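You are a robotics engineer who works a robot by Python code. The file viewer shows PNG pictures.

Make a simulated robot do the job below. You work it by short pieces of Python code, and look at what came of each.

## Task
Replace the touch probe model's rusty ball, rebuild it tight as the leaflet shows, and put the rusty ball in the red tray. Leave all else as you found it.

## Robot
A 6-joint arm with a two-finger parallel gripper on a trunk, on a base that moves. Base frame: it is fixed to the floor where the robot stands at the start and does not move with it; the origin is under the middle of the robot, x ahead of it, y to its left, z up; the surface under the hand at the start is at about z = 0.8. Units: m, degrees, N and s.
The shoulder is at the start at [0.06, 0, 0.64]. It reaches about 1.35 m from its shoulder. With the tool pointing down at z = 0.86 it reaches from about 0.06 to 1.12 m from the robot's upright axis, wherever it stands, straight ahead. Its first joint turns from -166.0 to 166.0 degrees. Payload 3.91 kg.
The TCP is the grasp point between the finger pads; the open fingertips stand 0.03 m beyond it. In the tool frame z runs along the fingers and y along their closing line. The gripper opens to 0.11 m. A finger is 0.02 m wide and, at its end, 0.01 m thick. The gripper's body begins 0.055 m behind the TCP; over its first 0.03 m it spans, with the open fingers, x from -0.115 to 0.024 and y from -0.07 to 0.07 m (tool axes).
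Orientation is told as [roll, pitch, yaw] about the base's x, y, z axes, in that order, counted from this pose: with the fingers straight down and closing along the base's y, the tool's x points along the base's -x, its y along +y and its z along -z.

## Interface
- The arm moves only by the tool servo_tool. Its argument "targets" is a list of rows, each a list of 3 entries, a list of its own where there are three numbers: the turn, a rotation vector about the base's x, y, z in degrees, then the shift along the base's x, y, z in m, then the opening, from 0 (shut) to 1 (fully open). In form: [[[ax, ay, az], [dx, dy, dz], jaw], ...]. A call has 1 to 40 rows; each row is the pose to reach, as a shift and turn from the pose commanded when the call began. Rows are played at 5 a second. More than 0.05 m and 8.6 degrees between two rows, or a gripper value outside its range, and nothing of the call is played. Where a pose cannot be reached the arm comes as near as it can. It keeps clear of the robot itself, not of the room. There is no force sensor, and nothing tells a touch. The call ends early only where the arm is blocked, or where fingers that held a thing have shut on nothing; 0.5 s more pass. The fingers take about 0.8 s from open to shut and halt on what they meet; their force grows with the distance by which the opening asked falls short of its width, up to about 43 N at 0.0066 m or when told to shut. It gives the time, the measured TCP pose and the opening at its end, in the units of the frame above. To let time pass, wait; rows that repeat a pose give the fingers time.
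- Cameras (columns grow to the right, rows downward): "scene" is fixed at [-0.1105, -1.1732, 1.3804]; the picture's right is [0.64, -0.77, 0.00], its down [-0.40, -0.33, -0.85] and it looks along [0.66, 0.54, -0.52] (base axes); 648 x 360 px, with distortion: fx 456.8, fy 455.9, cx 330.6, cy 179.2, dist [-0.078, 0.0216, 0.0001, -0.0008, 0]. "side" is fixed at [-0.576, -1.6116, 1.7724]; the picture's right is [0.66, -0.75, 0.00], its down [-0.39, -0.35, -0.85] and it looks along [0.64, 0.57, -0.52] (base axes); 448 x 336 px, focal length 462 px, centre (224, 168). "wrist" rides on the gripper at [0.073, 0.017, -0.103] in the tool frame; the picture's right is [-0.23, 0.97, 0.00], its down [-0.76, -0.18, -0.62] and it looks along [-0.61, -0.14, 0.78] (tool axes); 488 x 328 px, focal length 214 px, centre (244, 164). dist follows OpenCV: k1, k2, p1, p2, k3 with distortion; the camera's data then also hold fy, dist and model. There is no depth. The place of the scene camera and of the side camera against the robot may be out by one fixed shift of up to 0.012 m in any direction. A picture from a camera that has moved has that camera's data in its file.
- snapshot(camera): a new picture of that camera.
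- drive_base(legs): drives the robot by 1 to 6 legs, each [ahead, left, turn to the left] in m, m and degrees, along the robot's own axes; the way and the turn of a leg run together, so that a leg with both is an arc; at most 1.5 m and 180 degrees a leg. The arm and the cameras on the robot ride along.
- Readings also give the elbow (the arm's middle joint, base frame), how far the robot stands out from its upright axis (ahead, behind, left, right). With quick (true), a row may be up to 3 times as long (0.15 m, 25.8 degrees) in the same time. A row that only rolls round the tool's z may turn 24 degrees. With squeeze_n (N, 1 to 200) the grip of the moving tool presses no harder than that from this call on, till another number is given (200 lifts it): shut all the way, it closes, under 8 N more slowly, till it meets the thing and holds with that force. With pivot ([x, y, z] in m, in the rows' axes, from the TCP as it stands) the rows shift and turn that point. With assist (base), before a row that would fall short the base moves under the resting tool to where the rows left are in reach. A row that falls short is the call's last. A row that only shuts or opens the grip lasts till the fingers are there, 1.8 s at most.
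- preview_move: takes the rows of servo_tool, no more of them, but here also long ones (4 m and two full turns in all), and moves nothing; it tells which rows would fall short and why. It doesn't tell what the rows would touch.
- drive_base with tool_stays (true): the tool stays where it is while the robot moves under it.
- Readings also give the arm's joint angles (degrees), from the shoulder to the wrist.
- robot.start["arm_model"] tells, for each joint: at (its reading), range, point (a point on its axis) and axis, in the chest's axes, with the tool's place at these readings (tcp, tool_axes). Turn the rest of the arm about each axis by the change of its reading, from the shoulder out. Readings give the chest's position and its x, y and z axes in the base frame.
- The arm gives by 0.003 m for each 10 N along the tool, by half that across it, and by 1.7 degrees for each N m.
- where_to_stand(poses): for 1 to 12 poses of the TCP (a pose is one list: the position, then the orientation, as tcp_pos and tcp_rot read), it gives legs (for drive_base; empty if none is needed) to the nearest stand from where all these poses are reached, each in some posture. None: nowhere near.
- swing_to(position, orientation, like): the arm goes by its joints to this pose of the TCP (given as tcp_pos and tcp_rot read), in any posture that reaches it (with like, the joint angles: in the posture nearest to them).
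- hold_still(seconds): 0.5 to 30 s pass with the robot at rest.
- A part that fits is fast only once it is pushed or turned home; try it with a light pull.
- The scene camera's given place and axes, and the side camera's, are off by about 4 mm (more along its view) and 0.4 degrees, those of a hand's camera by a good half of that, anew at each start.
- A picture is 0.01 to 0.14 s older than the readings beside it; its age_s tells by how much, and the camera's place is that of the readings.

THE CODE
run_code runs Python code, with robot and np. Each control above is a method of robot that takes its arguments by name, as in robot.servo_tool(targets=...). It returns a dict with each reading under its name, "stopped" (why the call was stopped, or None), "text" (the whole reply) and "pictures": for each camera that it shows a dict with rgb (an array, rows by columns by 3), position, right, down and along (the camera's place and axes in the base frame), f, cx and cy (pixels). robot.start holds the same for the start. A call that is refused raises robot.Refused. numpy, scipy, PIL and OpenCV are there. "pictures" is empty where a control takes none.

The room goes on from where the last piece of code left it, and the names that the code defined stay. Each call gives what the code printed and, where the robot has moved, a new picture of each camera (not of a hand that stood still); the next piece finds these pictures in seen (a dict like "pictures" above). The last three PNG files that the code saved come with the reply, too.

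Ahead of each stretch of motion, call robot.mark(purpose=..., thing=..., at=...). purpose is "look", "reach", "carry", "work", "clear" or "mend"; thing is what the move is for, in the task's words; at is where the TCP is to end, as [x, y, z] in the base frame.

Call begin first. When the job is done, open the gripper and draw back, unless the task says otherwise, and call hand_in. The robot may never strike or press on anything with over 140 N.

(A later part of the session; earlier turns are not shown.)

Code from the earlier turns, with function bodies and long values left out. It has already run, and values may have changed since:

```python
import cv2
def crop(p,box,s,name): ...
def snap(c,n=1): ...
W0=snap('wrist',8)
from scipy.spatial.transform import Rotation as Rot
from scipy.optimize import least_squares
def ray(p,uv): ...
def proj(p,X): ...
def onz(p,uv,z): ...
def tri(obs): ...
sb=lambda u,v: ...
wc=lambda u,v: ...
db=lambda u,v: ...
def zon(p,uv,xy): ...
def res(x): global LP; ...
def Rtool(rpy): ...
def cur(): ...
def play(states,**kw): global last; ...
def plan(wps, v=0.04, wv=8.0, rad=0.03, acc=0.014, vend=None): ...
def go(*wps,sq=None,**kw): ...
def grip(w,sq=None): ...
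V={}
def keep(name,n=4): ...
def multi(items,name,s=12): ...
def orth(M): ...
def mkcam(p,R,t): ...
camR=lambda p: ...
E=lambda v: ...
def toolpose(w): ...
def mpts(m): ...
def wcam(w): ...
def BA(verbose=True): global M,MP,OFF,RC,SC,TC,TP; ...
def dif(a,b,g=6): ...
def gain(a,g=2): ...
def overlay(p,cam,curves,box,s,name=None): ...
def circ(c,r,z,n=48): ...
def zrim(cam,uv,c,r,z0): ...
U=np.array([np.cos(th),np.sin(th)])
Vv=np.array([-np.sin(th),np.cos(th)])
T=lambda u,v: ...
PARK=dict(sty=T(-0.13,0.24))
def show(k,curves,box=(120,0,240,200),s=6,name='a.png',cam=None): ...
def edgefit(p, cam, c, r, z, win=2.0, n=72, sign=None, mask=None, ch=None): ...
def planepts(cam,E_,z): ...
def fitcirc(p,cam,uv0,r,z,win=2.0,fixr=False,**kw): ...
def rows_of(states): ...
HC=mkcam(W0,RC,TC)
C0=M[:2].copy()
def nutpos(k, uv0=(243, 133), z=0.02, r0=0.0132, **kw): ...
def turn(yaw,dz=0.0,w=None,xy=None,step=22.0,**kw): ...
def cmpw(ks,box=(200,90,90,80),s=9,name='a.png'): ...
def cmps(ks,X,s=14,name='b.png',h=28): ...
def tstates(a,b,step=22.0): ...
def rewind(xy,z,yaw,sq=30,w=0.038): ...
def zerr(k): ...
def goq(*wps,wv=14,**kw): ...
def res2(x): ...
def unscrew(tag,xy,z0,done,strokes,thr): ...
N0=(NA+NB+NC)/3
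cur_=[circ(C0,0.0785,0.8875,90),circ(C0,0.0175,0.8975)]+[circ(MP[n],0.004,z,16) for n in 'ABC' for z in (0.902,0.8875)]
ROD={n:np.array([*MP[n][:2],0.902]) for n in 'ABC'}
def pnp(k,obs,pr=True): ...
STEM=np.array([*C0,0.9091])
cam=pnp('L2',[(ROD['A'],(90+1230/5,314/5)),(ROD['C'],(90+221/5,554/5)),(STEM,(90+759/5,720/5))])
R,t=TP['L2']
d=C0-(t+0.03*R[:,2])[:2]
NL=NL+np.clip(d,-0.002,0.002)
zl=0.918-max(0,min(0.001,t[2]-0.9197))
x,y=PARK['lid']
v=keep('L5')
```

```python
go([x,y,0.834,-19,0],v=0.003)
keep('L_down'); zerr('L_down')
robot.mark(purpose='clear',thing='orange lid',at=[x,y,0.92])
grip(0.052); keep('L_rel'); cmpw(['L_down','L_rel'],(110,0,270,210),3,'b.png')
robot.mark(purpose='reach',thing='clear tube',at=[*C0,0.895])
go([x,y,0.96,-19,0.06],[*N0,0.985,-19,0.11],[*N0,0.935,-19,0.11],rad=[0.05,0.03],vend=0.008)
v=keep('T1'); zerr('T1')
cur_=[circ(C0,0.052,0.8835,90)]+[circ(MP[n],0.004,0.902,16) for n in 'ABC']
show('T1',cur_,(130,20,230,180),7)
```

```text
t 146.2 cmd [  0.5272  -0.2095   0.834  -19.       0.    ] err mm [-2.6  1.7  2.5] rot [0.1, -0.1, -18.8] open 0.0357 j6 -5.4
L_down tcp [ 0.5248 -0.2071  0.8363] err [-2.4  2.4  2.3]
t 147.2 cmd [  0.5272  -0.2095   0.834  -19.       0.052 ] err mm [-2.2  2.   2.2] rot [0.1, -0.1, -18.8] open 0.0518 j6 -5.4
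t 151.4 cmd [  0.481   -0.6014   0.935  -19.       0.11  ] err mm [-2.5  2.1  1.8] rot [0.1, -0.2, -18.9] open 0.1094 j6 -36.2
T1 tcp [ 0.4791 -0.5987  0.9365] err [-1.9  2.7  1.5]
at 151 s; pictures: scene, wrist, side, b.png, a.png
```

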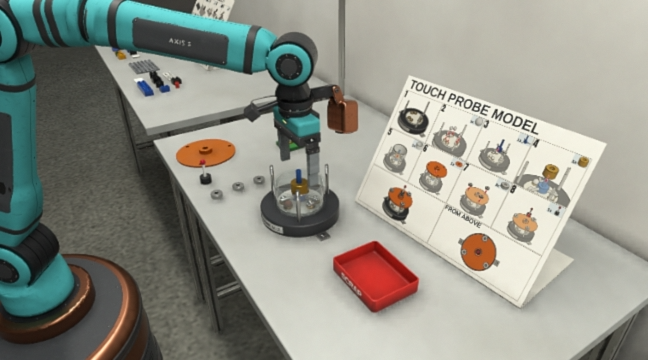

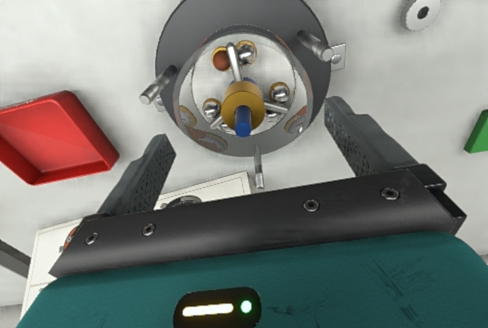

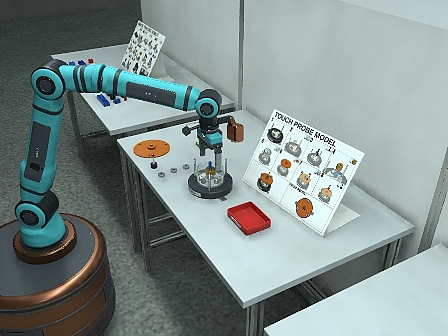

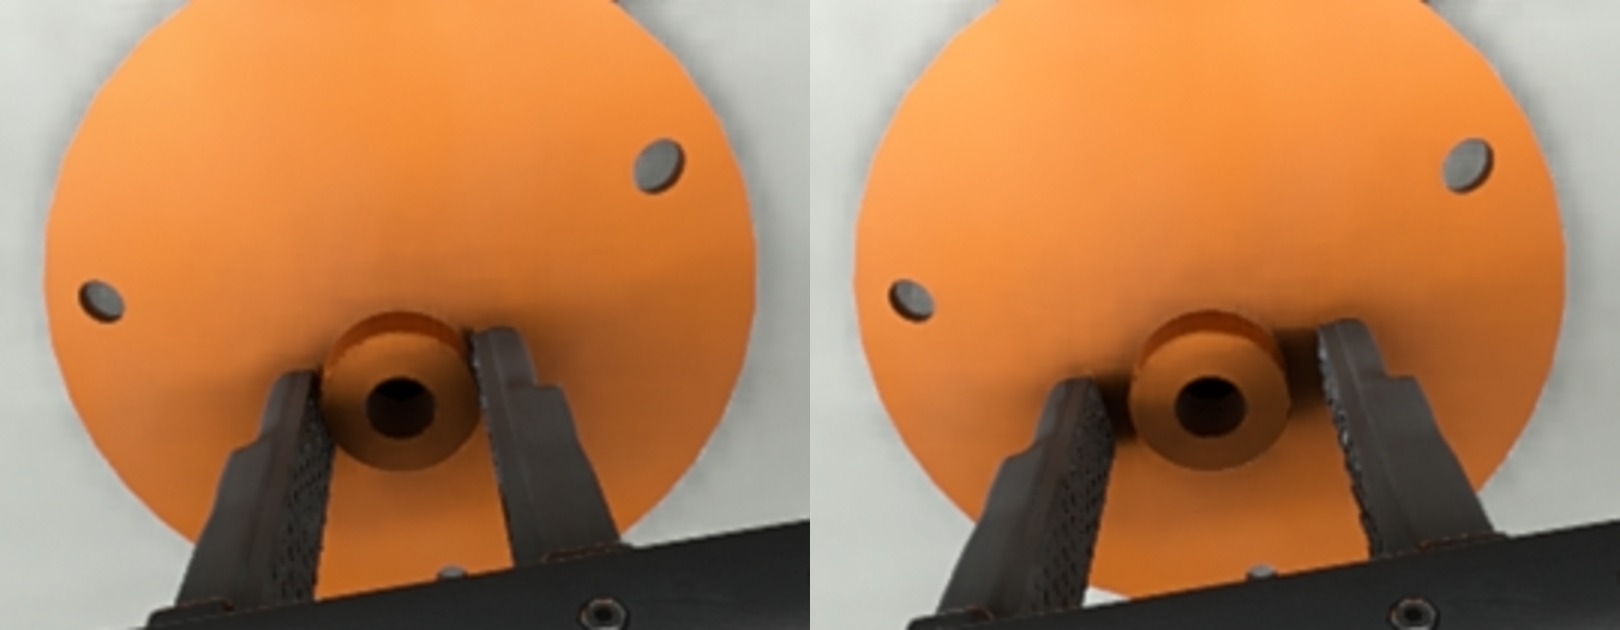

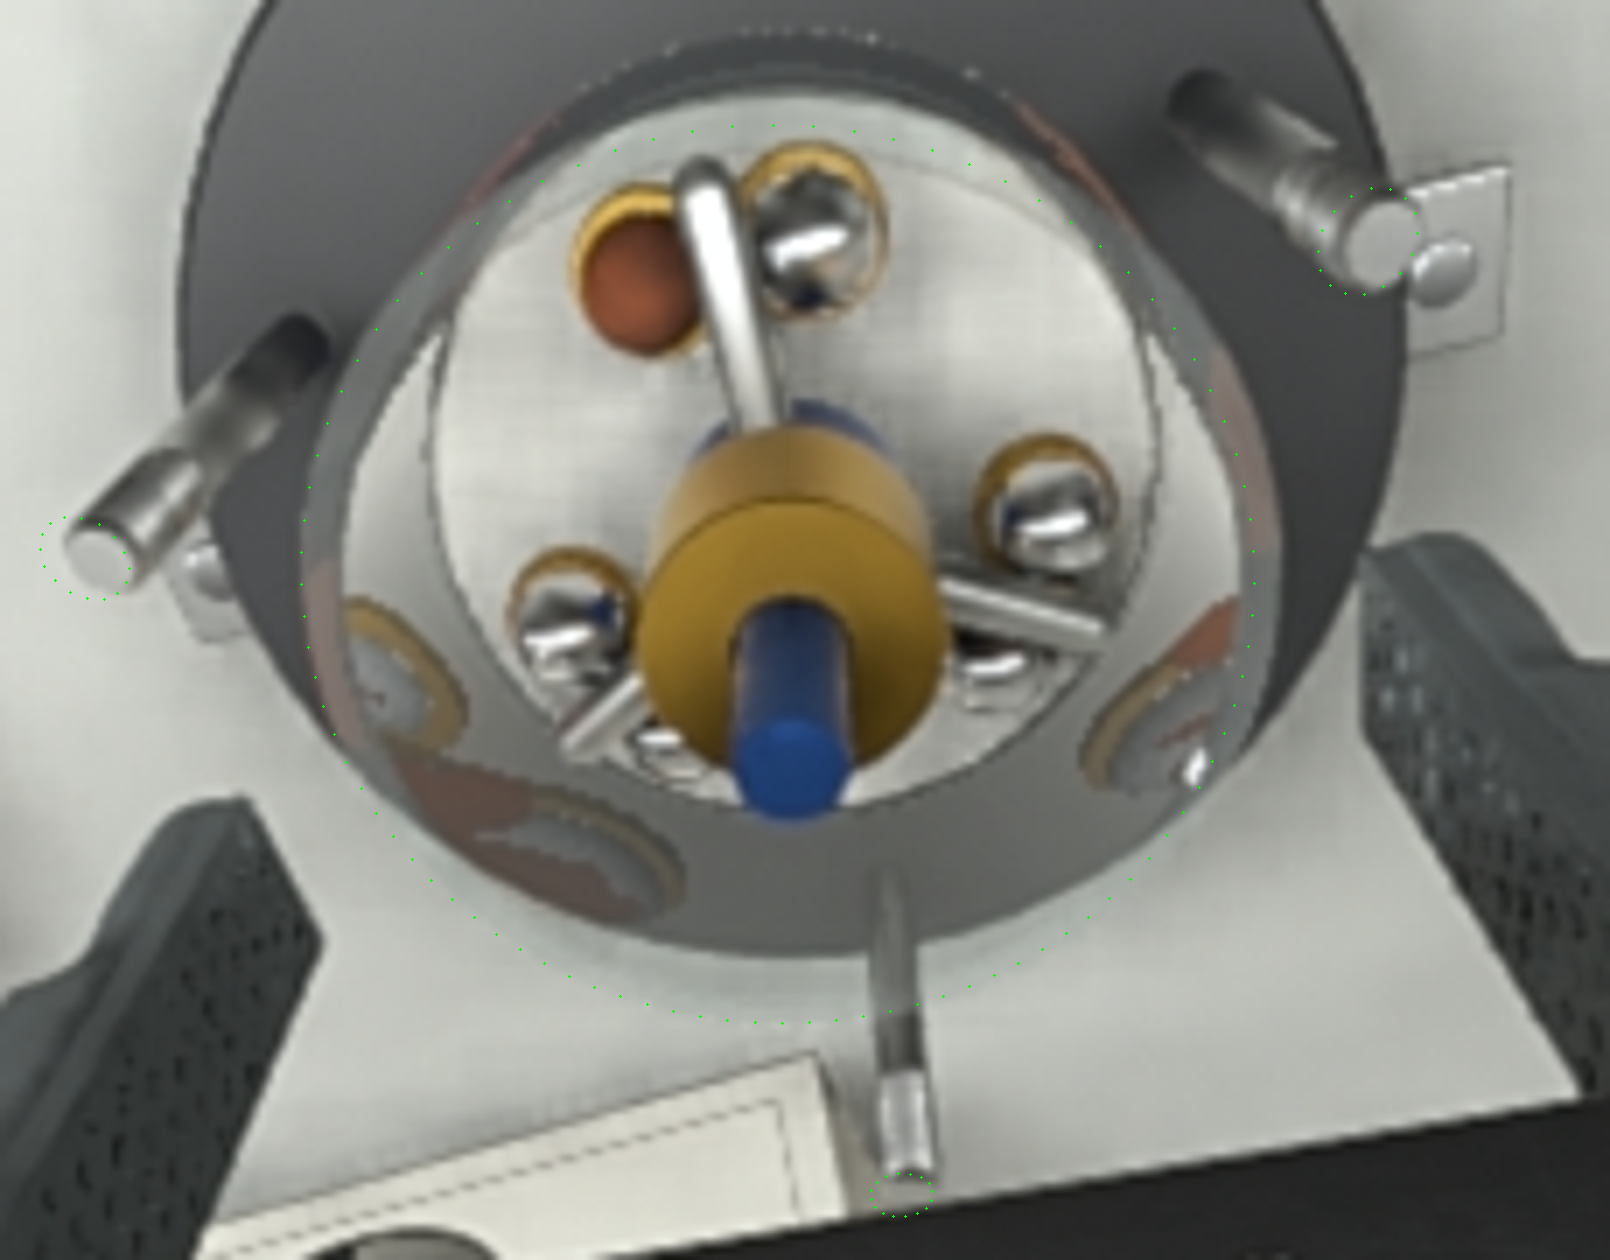

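```python
q=lambda u,v:(130+u/7,20+v/7)
cam=pnp('T1',[(ROD['A'],q(1383,243)),(ROD['C'],q(102,560)),(ROD['B'],q(912,1193)),(STEM,q(792,777)),(MP['tab'],q(1445,272))])
camT1=cam
Q=planepts(cam,[q(303,560),q(1281,560),q(326,700),q(1262,700),q(330,420),q(1260,420),q(790,1016)],0.8835)
s=least_squares(lambda x:np.linalg.norm(Q-x[:2],axis=1)-x[2],[*C0,0.052]); print(s.x,s.fun,C0)
for n,a,b in [('rusty',q(645,285),(255+395/12,150+645/12)),('nb',q(815,238),(255+345/12,150+585/12)),('Cside',q(570,632),(255+662/12,150+640/12))]:
    X,e=tri([(cam,a),(SC,b)]); print(n,X,e,(X[:2]-C0)@U,(X[:2]-C0)@Vv)
print('weight r', [np.linalg.norm(onz(cam,q(*u),0.879)[:2]-C0) for u in [(636,630),(951,630),(793,497)]])
print('weight top/bot',zrim(SC,(255+532/12,150+437/12),C0,0.018,0.88),zrim(SC,(255+540/12,150+540/12),C0,0.018,0.86))
print('base top',zrim(SC,(255+530/12,150+918/12),C0,0.083,0.83),'tube bottom',zrim(SC,(255+545/12,150+802/12),C0,0.053,0.83),zrim(cam,q(795,30),C0,0.053,0.83))
overlay(V['T1']['w'],cam,[circ(s.x,s.x[2],0.8835,90),circ(s.x,s.x[2],0.827,90),circ(C0,0.083,0.827,90)],(130,20,230,180),7,'a.png');
crop(gain(V['T1']['w'],1.0),(165,20,320,170),10,'b.png')
```

```text
T1 tcp [ 0.4788 -0.5992  0.9365] tip [ 0.4789 -0.5993  0.9065] tip-cmd [-2.1  2.1  1.5] rpy [ -0.09  -0.15 -18.85] res [ 0.15  0.01  0.08 -0.14  0.19  0.16 -0.14  0.12 -0.44 -0.15]
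[ 0.4773 -0.5987  0.0531] [ 0.0002 -0.0001  0.0004  0.0005 -0.0004 -0.0001 -0.0004] [ 0.4787 -0.5997]
rusty [ 0.4439 -0.5988  0.8447] [array([ 0. , -0.1]), array([ 0., -0.])] -0.03317390480135706 -0.01029696391055111
nb [ 0.4508 -0.5792  0.8451] [array([-0. ,  0.7]), array([-0.2,  0.1])] -0.03295712131793914 0.010402376946828945
Cside [ 0.4743 -0.6334  0.8445] [array([-0. , -0.3]), array([ 0.1, -0.1])] 0.006742402419027775 -0.033275660098376826
weight r [np.float64(0.017769154023410564), np.float64(0.018034188985131875), np.float64(0.016831660560333066)]
weight top/bot 0.8816336787812471 0.8606223575923053
base top 0.8286848619704119 tube bottom 0.8304303968321914 0.8204844520532374
at 151 s; pictures: a.png, b.png
```

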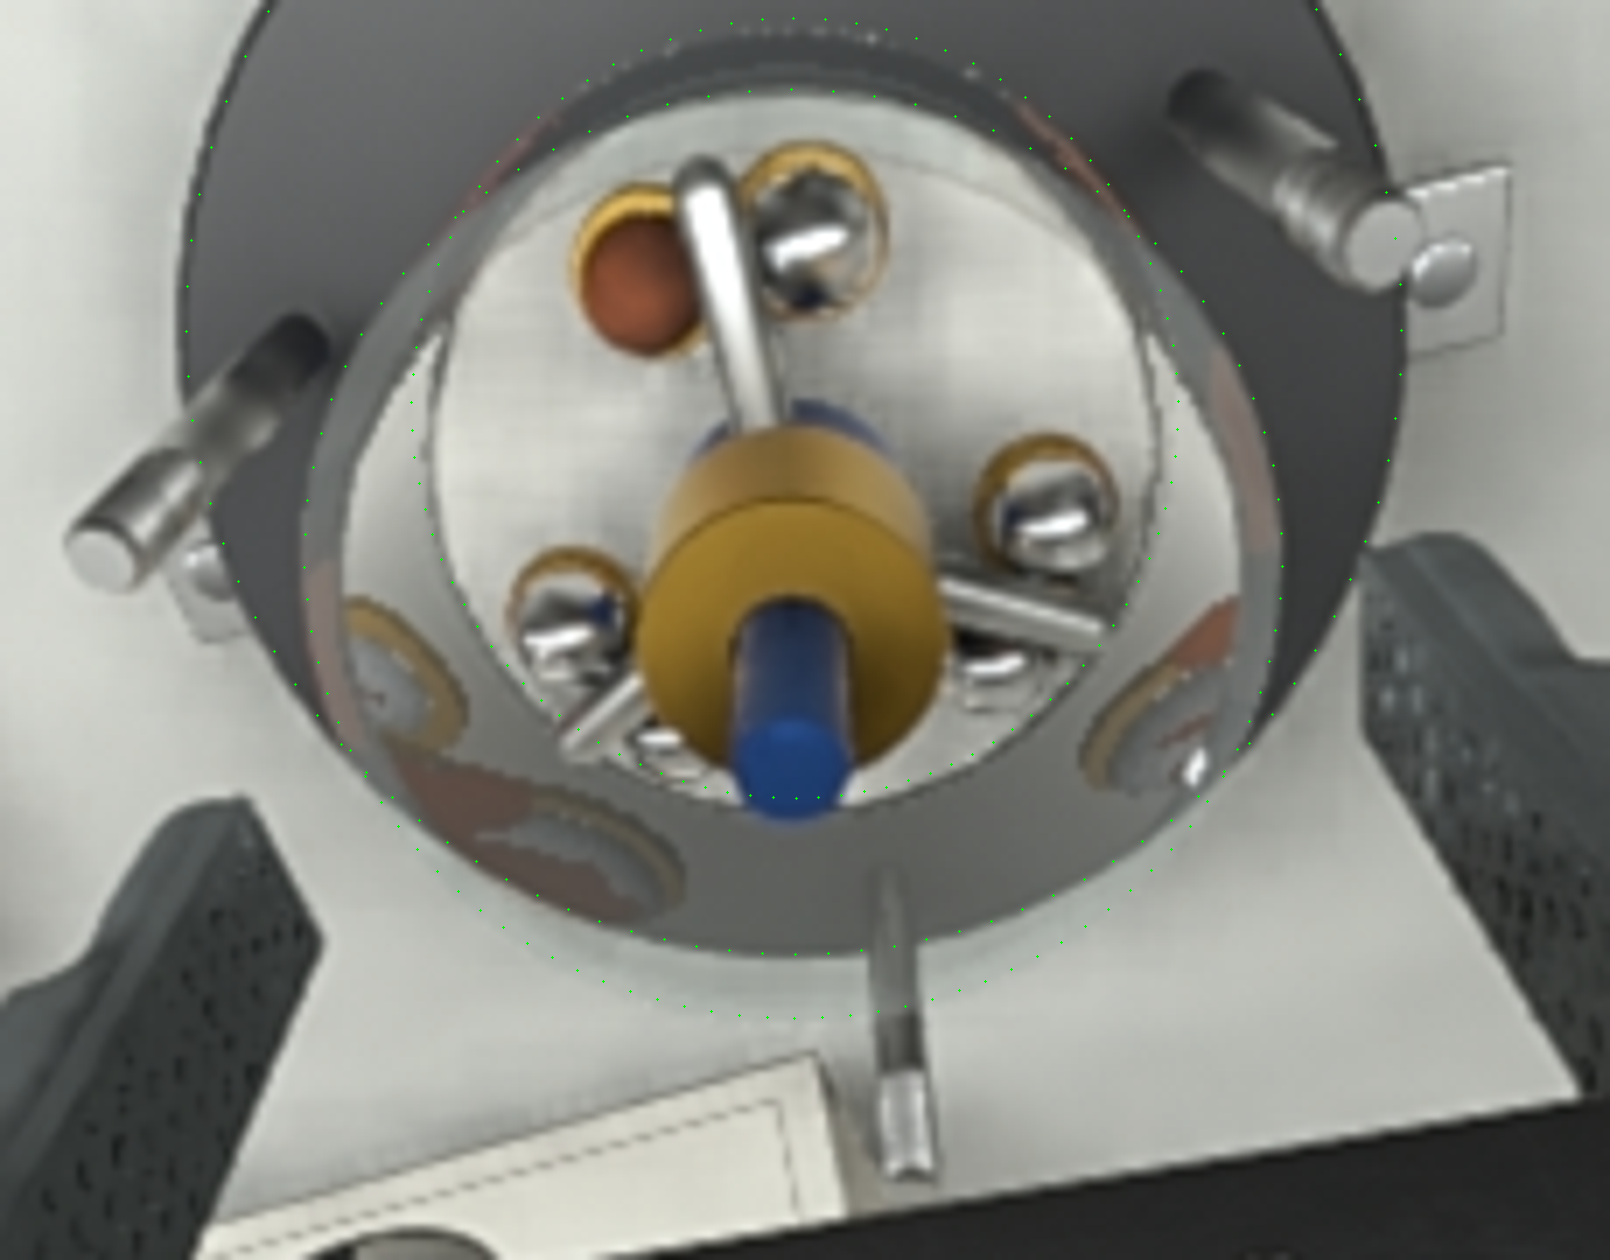

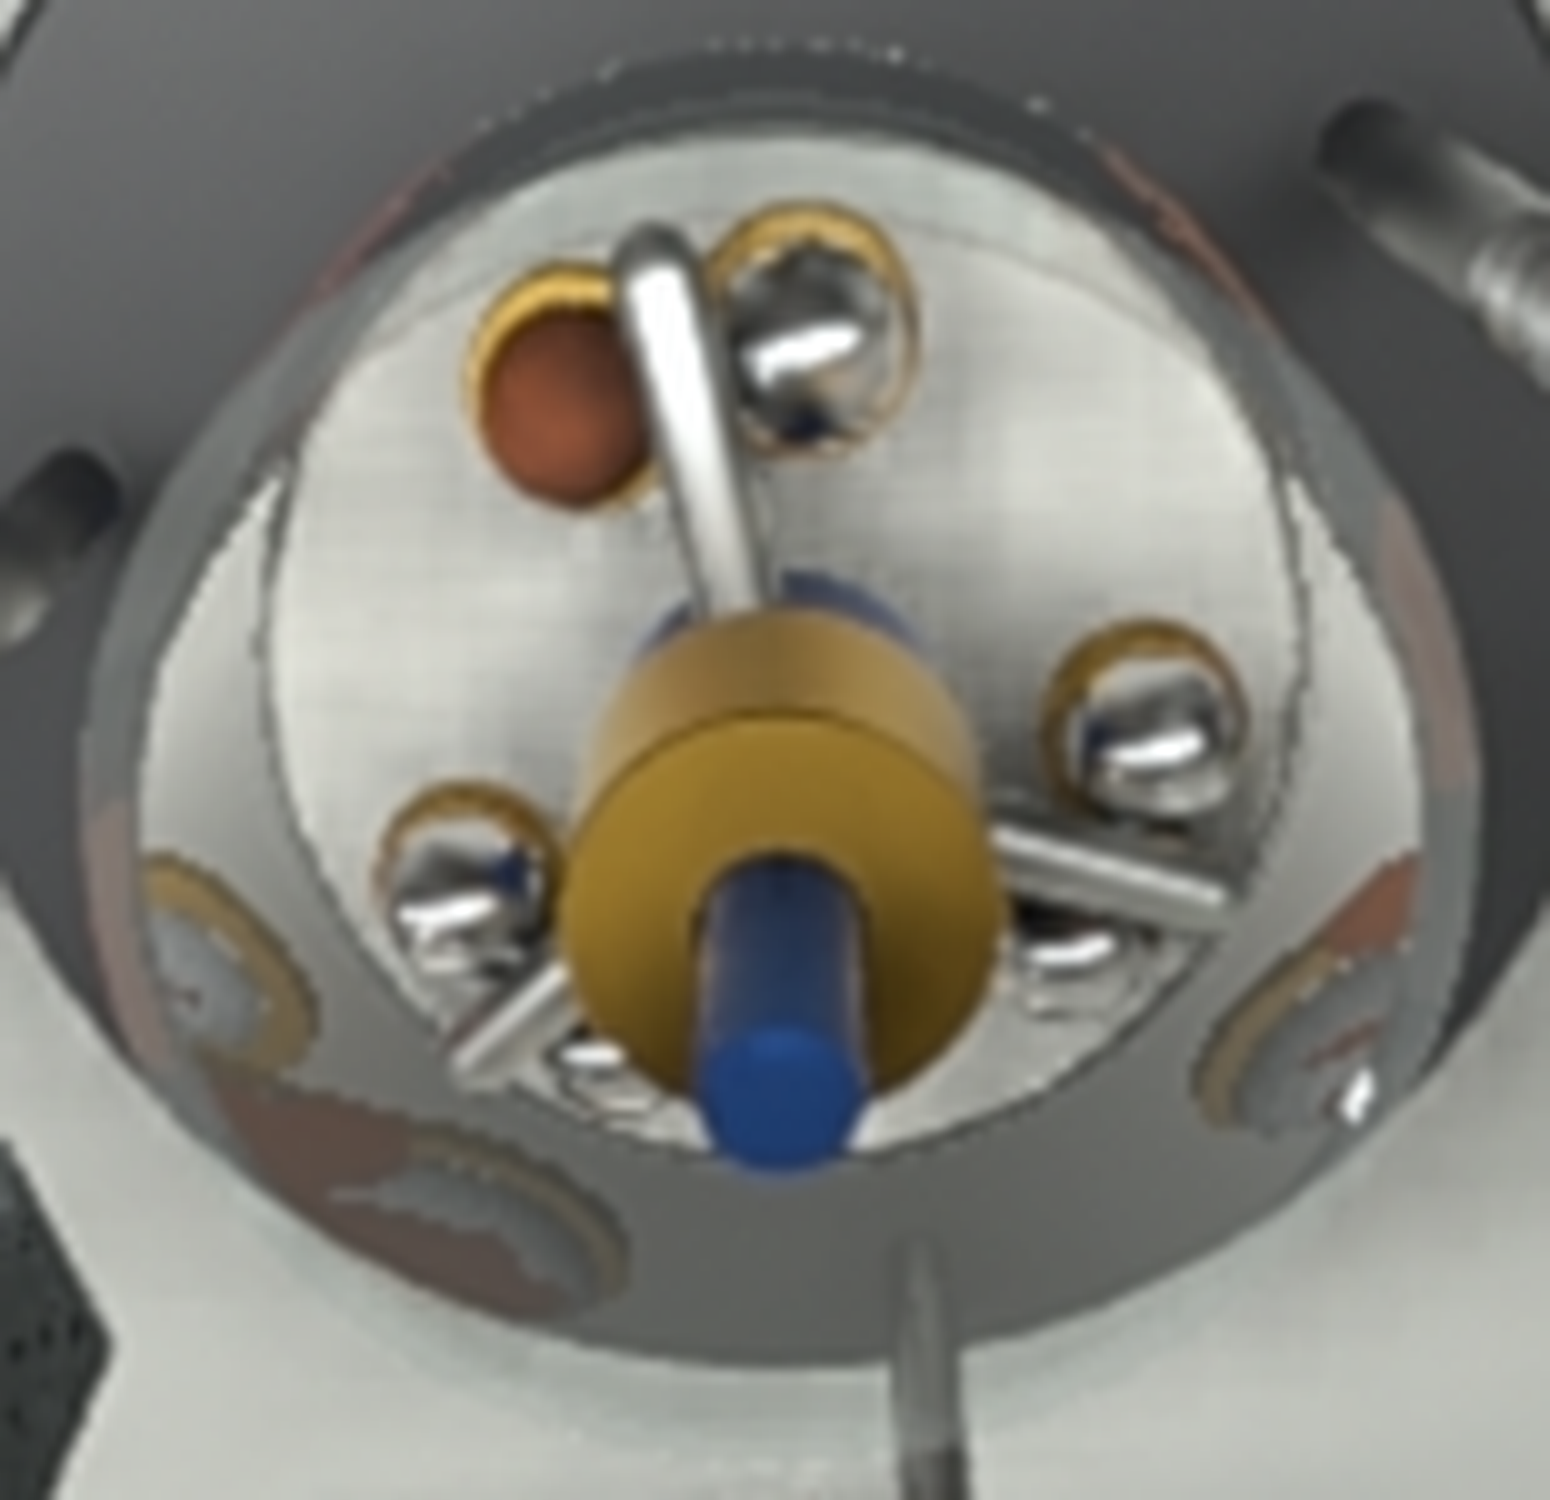

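```python
def track(k0,uv0,k1,uv1,h=6,sr=5):
    # template match, subpixel; edge-based pixel coordinates
    a=V[k0]['w']['rgb'].astype(np.float32); b=V[k1]['w']['rgb'].astype(np.float32); S=8
    def pat(im,uv,h,sc=1): 
        Mx=np.array([[sc/S,0,uv[0]-0.5-h*sc],[0,sc/S,uv[1]-0.5-h*sc]]); return cv2.warpAffine(im,Mx,(2*h*S+1,2*h*S+1),flags=cv2.INTER_CUBIC|cv2.WARP_INVERSE_MAP)
    r=cv2.matchTemplate(pat(b,uv1,h+sr),pat(a,uv0,h),cv2.TM_CCOEFF_NORMED); j,i=np.unravel_index(r.argmax(),r.shape)
    return np.array(uv1)+[i/S-sr,j/S-sr],r.max()
def rect(p,cam,X,h,res=0.0001):
    g=np.arange(-h,h+res/2,res); gx,gy=np.meshgrid(g,g); P=proj(cam,np.c_[X[0]+gx.ravel(),X[1]+gy.ravel(),np.full(gx.size,X[2])])-0.5
    return cv2.remap(p['rgb'].astype(np.float32),P[:,0].reshape(gx.shape).astype(np.float32),P[:,1].reshape(gx.shape).astype(np.float32),cv2.INTER_CUBIC)
def tcam(k): R,t=TP[k]; return mkcam(V[k]['w'],R@RC,t+R@TC)
def find(k,X,ref,h=0.0048,sr=0.004):
    cam=wcam(V[k]['w']); r=cv2.matchTemplate(rect(V[k]['w'],cam,X,h+sr),rect(V[ref]['w'],tcam(ref),X,h),cv2.TM_CCOEFF_NORMED)
    j,i=np.unravel_index(r.argmax(),r.shape); return proj(cam,X+[i*0.0001-sr,j*0.0001-sr,0])[0],r.max()
def locate(k,ref,pts,thr=0.75):
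    obs=[]
    for X,h in pts:
        uv,sc=find(k,X,ref,h); print(np.round(uv,1),round(float(sc),2),end=' | ')
        if sc>thr: obs.append((X,uv))
    print(); return pnp(k,obs)
def tip(k,z=0.03): R,t=TP[k]; return t+z*R[:,2]
NT=N0+[-0.0003,-0.0002]
go([*NT,0.9155,-19,0.11],v=0.012)
keep('T2'); cam=locate('T2','T1',[(ROD['A'],0.0045),(ROD['C'],0.0045),(STEM,0.007),(MP['tab'],0.008)])
CT=C0+Vv*0.0004; print((CT-tip('T2')[:2])@Vv*1000,(CT-tip('T2')[:2])@U*1000)
overlay(V['T2']['w'],cam,[circ(CT,0.0528,0.8835,90)],(130,20,230,180),7,'a.png');
```

```text
t 152.4 cmd [  0.4807  -0.6016   0.9155 -19.       0.11  ] err mm [-3.   1.7  1.9] rot [0.1, -0.2, -18.9] open 0.1094 j6 -36.3
[338.6  65.3] 0.72 | [134.  113.7] 0.94 | [243.3 143.3] 0.73 | [342.7  69.1] 0.65 | 
T2 tcp [ 0.478  -0.5994  0.9175] tip [ 0.4781 -0.5994  0.8875] tip-cmd [-2.6  2.2  2. ] rpy [  0.08  -0.2  -18.88] res [0.   0.02]
0.29774132321442687 0.6206855372259902
at 152 s; pictures: scene, wrist, side, a.png
```

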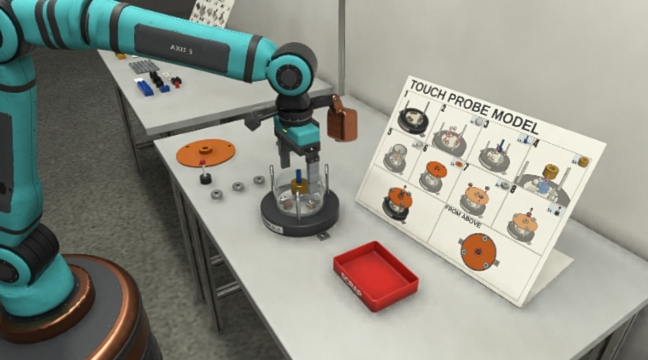

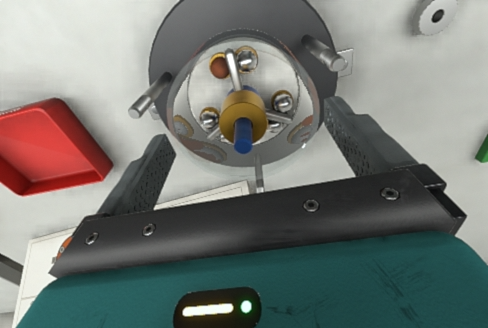

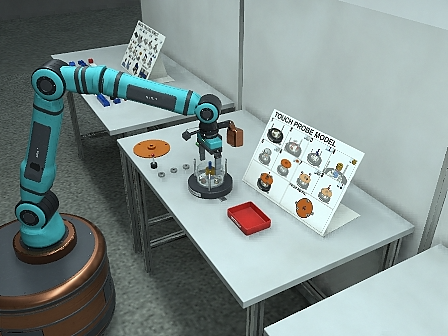

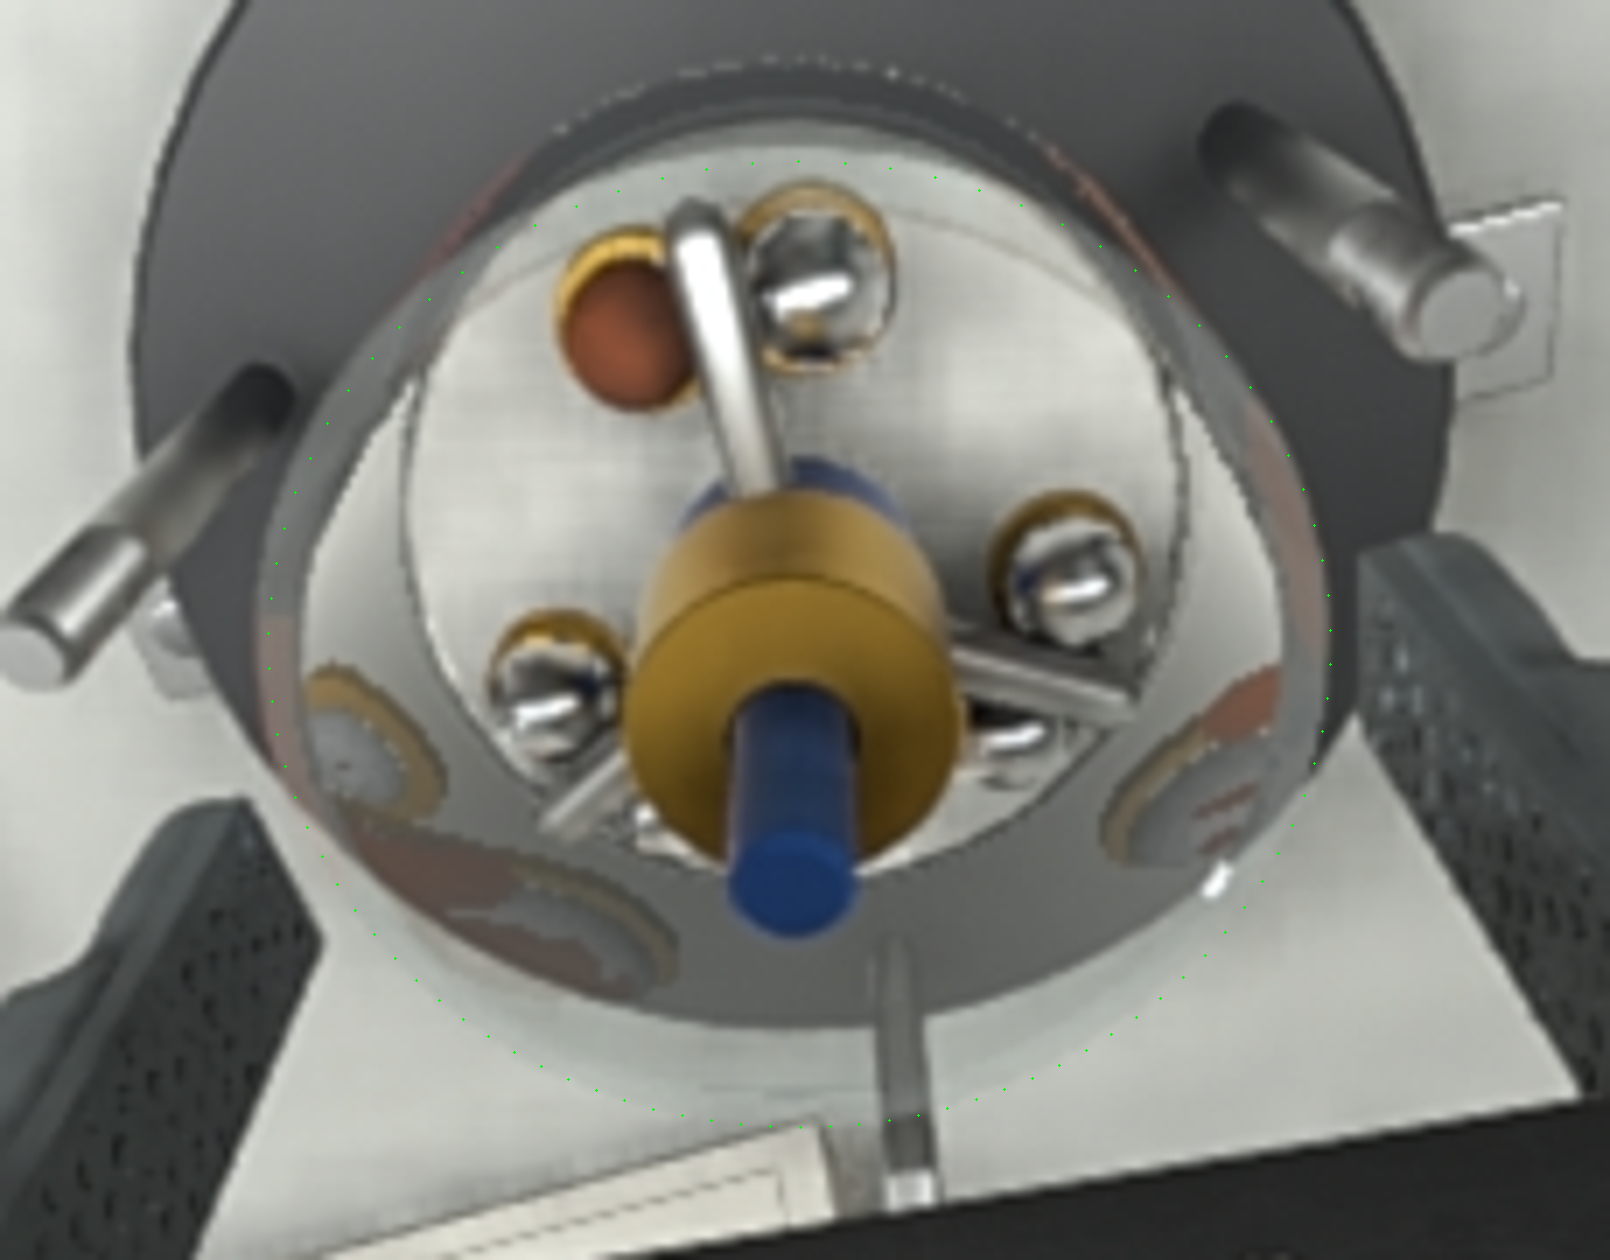

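```python
Q=planepts(HC,[q(255,660),q(1328,640),q(272,770),q(1312,760),q(275,520),q(1306,490),q(800,1122)],0.034)
s=least_squares(lambda x:np.linalg.norm(Q-x[:2],axis=1)-x[2],[0,0,0.052]); print(s.x*1000,s.fun*1000)
assert abs(s.x[1])<0.0015 and s.x[2]<0.054
NT=NT+Vv*s.x[1]*0.7
go([*NT,0.892,-19,0.11],v=0.006,acc=0.004)
keep('T3'); z=zerr('T3'); cmpw(['T2','T3'],(130,20,230,180),3)
assert z[2]<0.896
grip(0,sq=15); keep('T4'); zerr('T4'); cmpw(['T3','T4'],(130,20,230,180),4)
```

```text
[ 0.6667 -0.2242 53.1079] [ 0.0903 -0.0599  0.5103  0.1477 -0.5134  0.0562 -0.2313]
t 154.0 cmd [  0.4807  -0.6018   0.892  -19.       0.11  ] err mm [-2.5  1.5  1. ] rot [0.1, -0.2, -18.9] open 0.1094 j6 -36.3
T3 tcp [ 0.4787 -0.6004  0.8933] err [-2.   1.4  1.3]
t 154.6 cmd [  0.4807  -0.6018   0.892  -19.       0.    ] err mm [-2.   1.4  0.8] rot [0.1, -0.2, -18.9] open 0.1085 j6 -36.3
T4 tcp [ 0.4788 -0.6001  0.8932] err [-1.8  1.7  1.2]
at 155 s; pictures: scene, wrist, side, a.png
```

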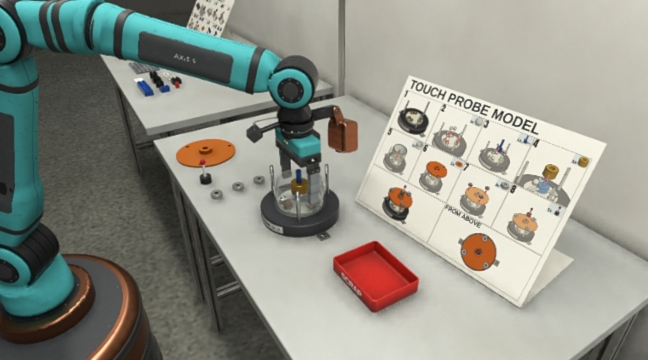

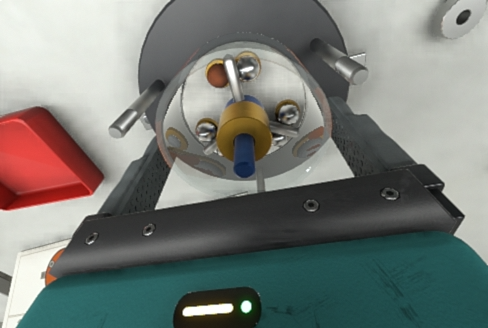

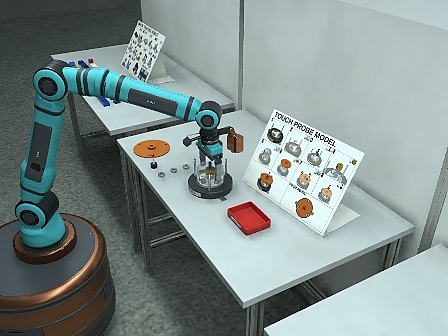

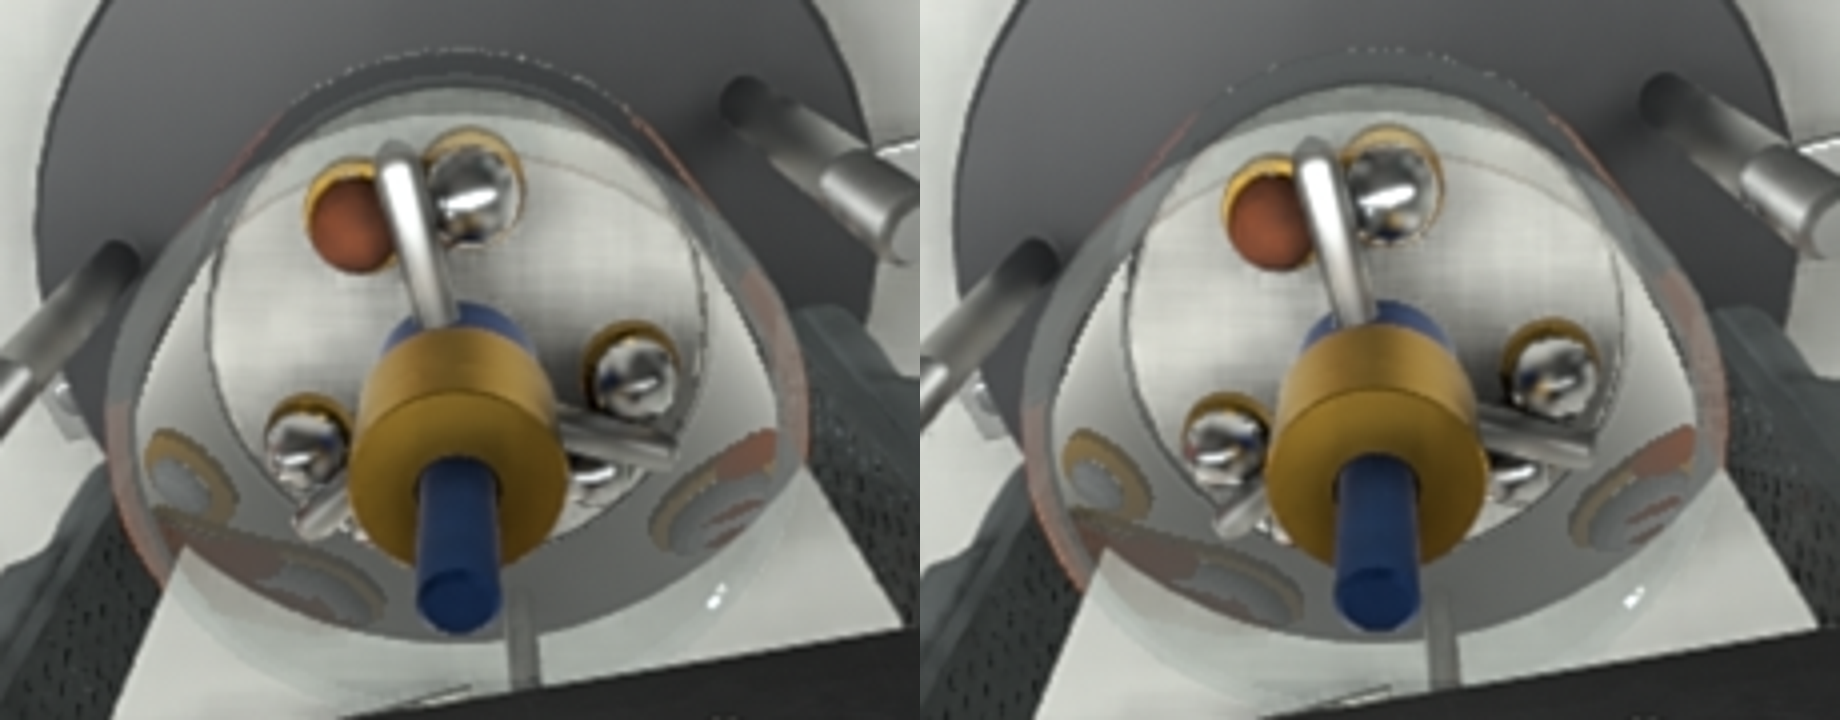

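```python
PARK['tube']=T(0.10,0.17)
robot.mark(purpose='carry',thing='clear tube',at=[*PARK['tube'],0.866])
go([*NT,0.907,-19,0],v=0.006,acc=0.003)
keep('T5'); z=zerr('T5'); cmpw(['T4','T5'],(130,20,230,180),4); cmps(['T4','T5'],[*C0,0.86],9,h=45)
```

```text
t 156.1 cmd [  0.4807  -0.6018   0.907  -19.       0.    ] err mm [-2.2  1.6  2. ] rot [0.1, -0.2, -18.9] open 0.1085 j6 -36.3
T5 tcp [ 0.4786 -0.6012  0.908 ] err [-2.   0.5  1. ]
at 156 s; pictures: scene, wrist, side, a.png, b.png
```

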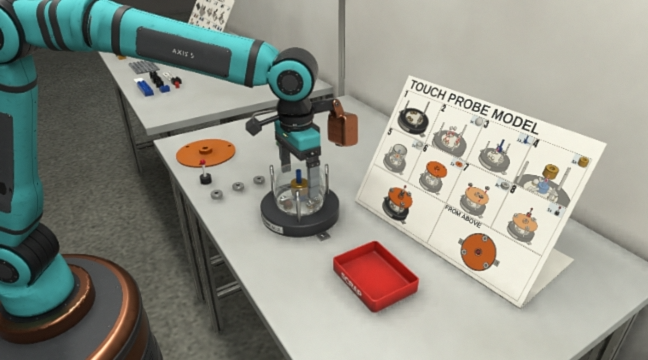

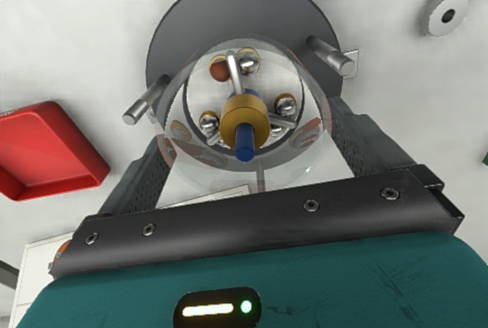

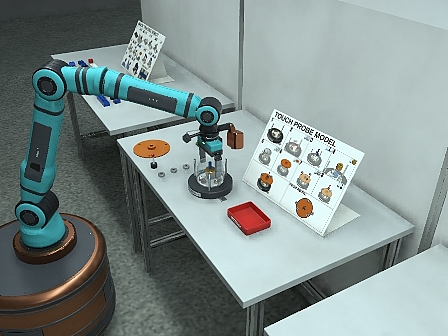

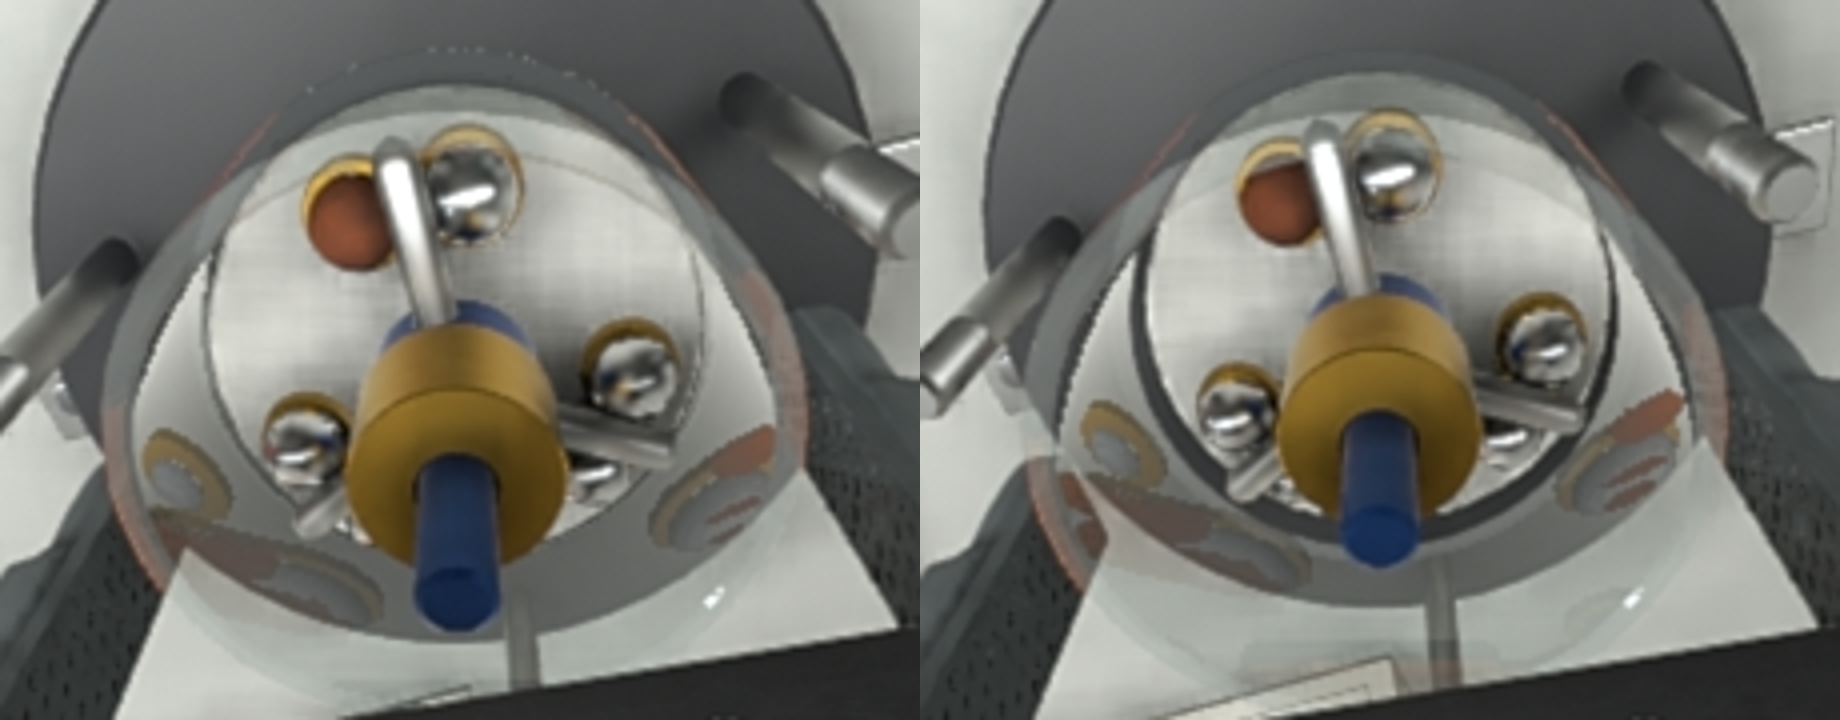

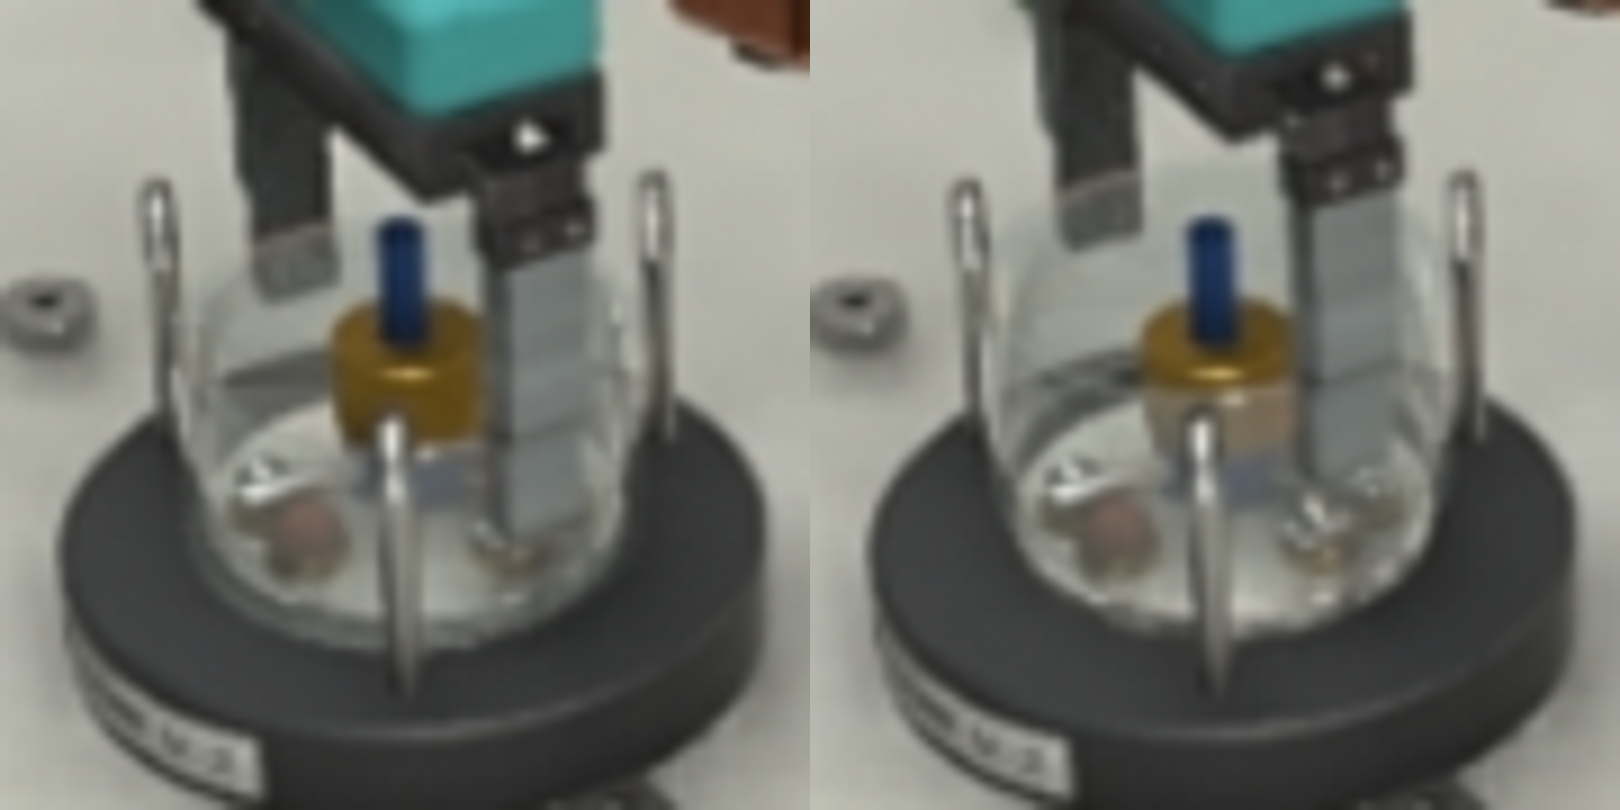

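```python
print(zon(camT1,q(1203,103),MP['A'][:2]),zon(camT1,q(297,345),MP['C'][:2]))
x,y=PARK['tube']
go([*NT,1.012,-19,0],[x,y,1.005,-19,0],[x,y,0.863,-19,0],rad=[0.022,0.035],acc=0.008,v=0.035,vend=0.005)
keep('T_down'); zerr('T_down'); cmpw(['T5','T_down'],(130,20,230,180),4)
crop(V['T_down']['s'],(250,110,350,245),9,'b.png')
```

```text
[ 0.4654 -0.5333  0.8298] [ 0.4277 -0.6442  0.8315]
t 160.1 cmd [  0.6282  -0.4711   0.863  -19.       0.    ] err mm [-2.4  1.   2.3] rot [0.1, -0.2, -18.9] open 0.1085 j6 -20.9
T_down tcp [ 0.625  -0.4698  0.8653] err [-3.2  1.3  2.3]
at 160 s; pictures: scene, wrist, side, a.png, b.png
```

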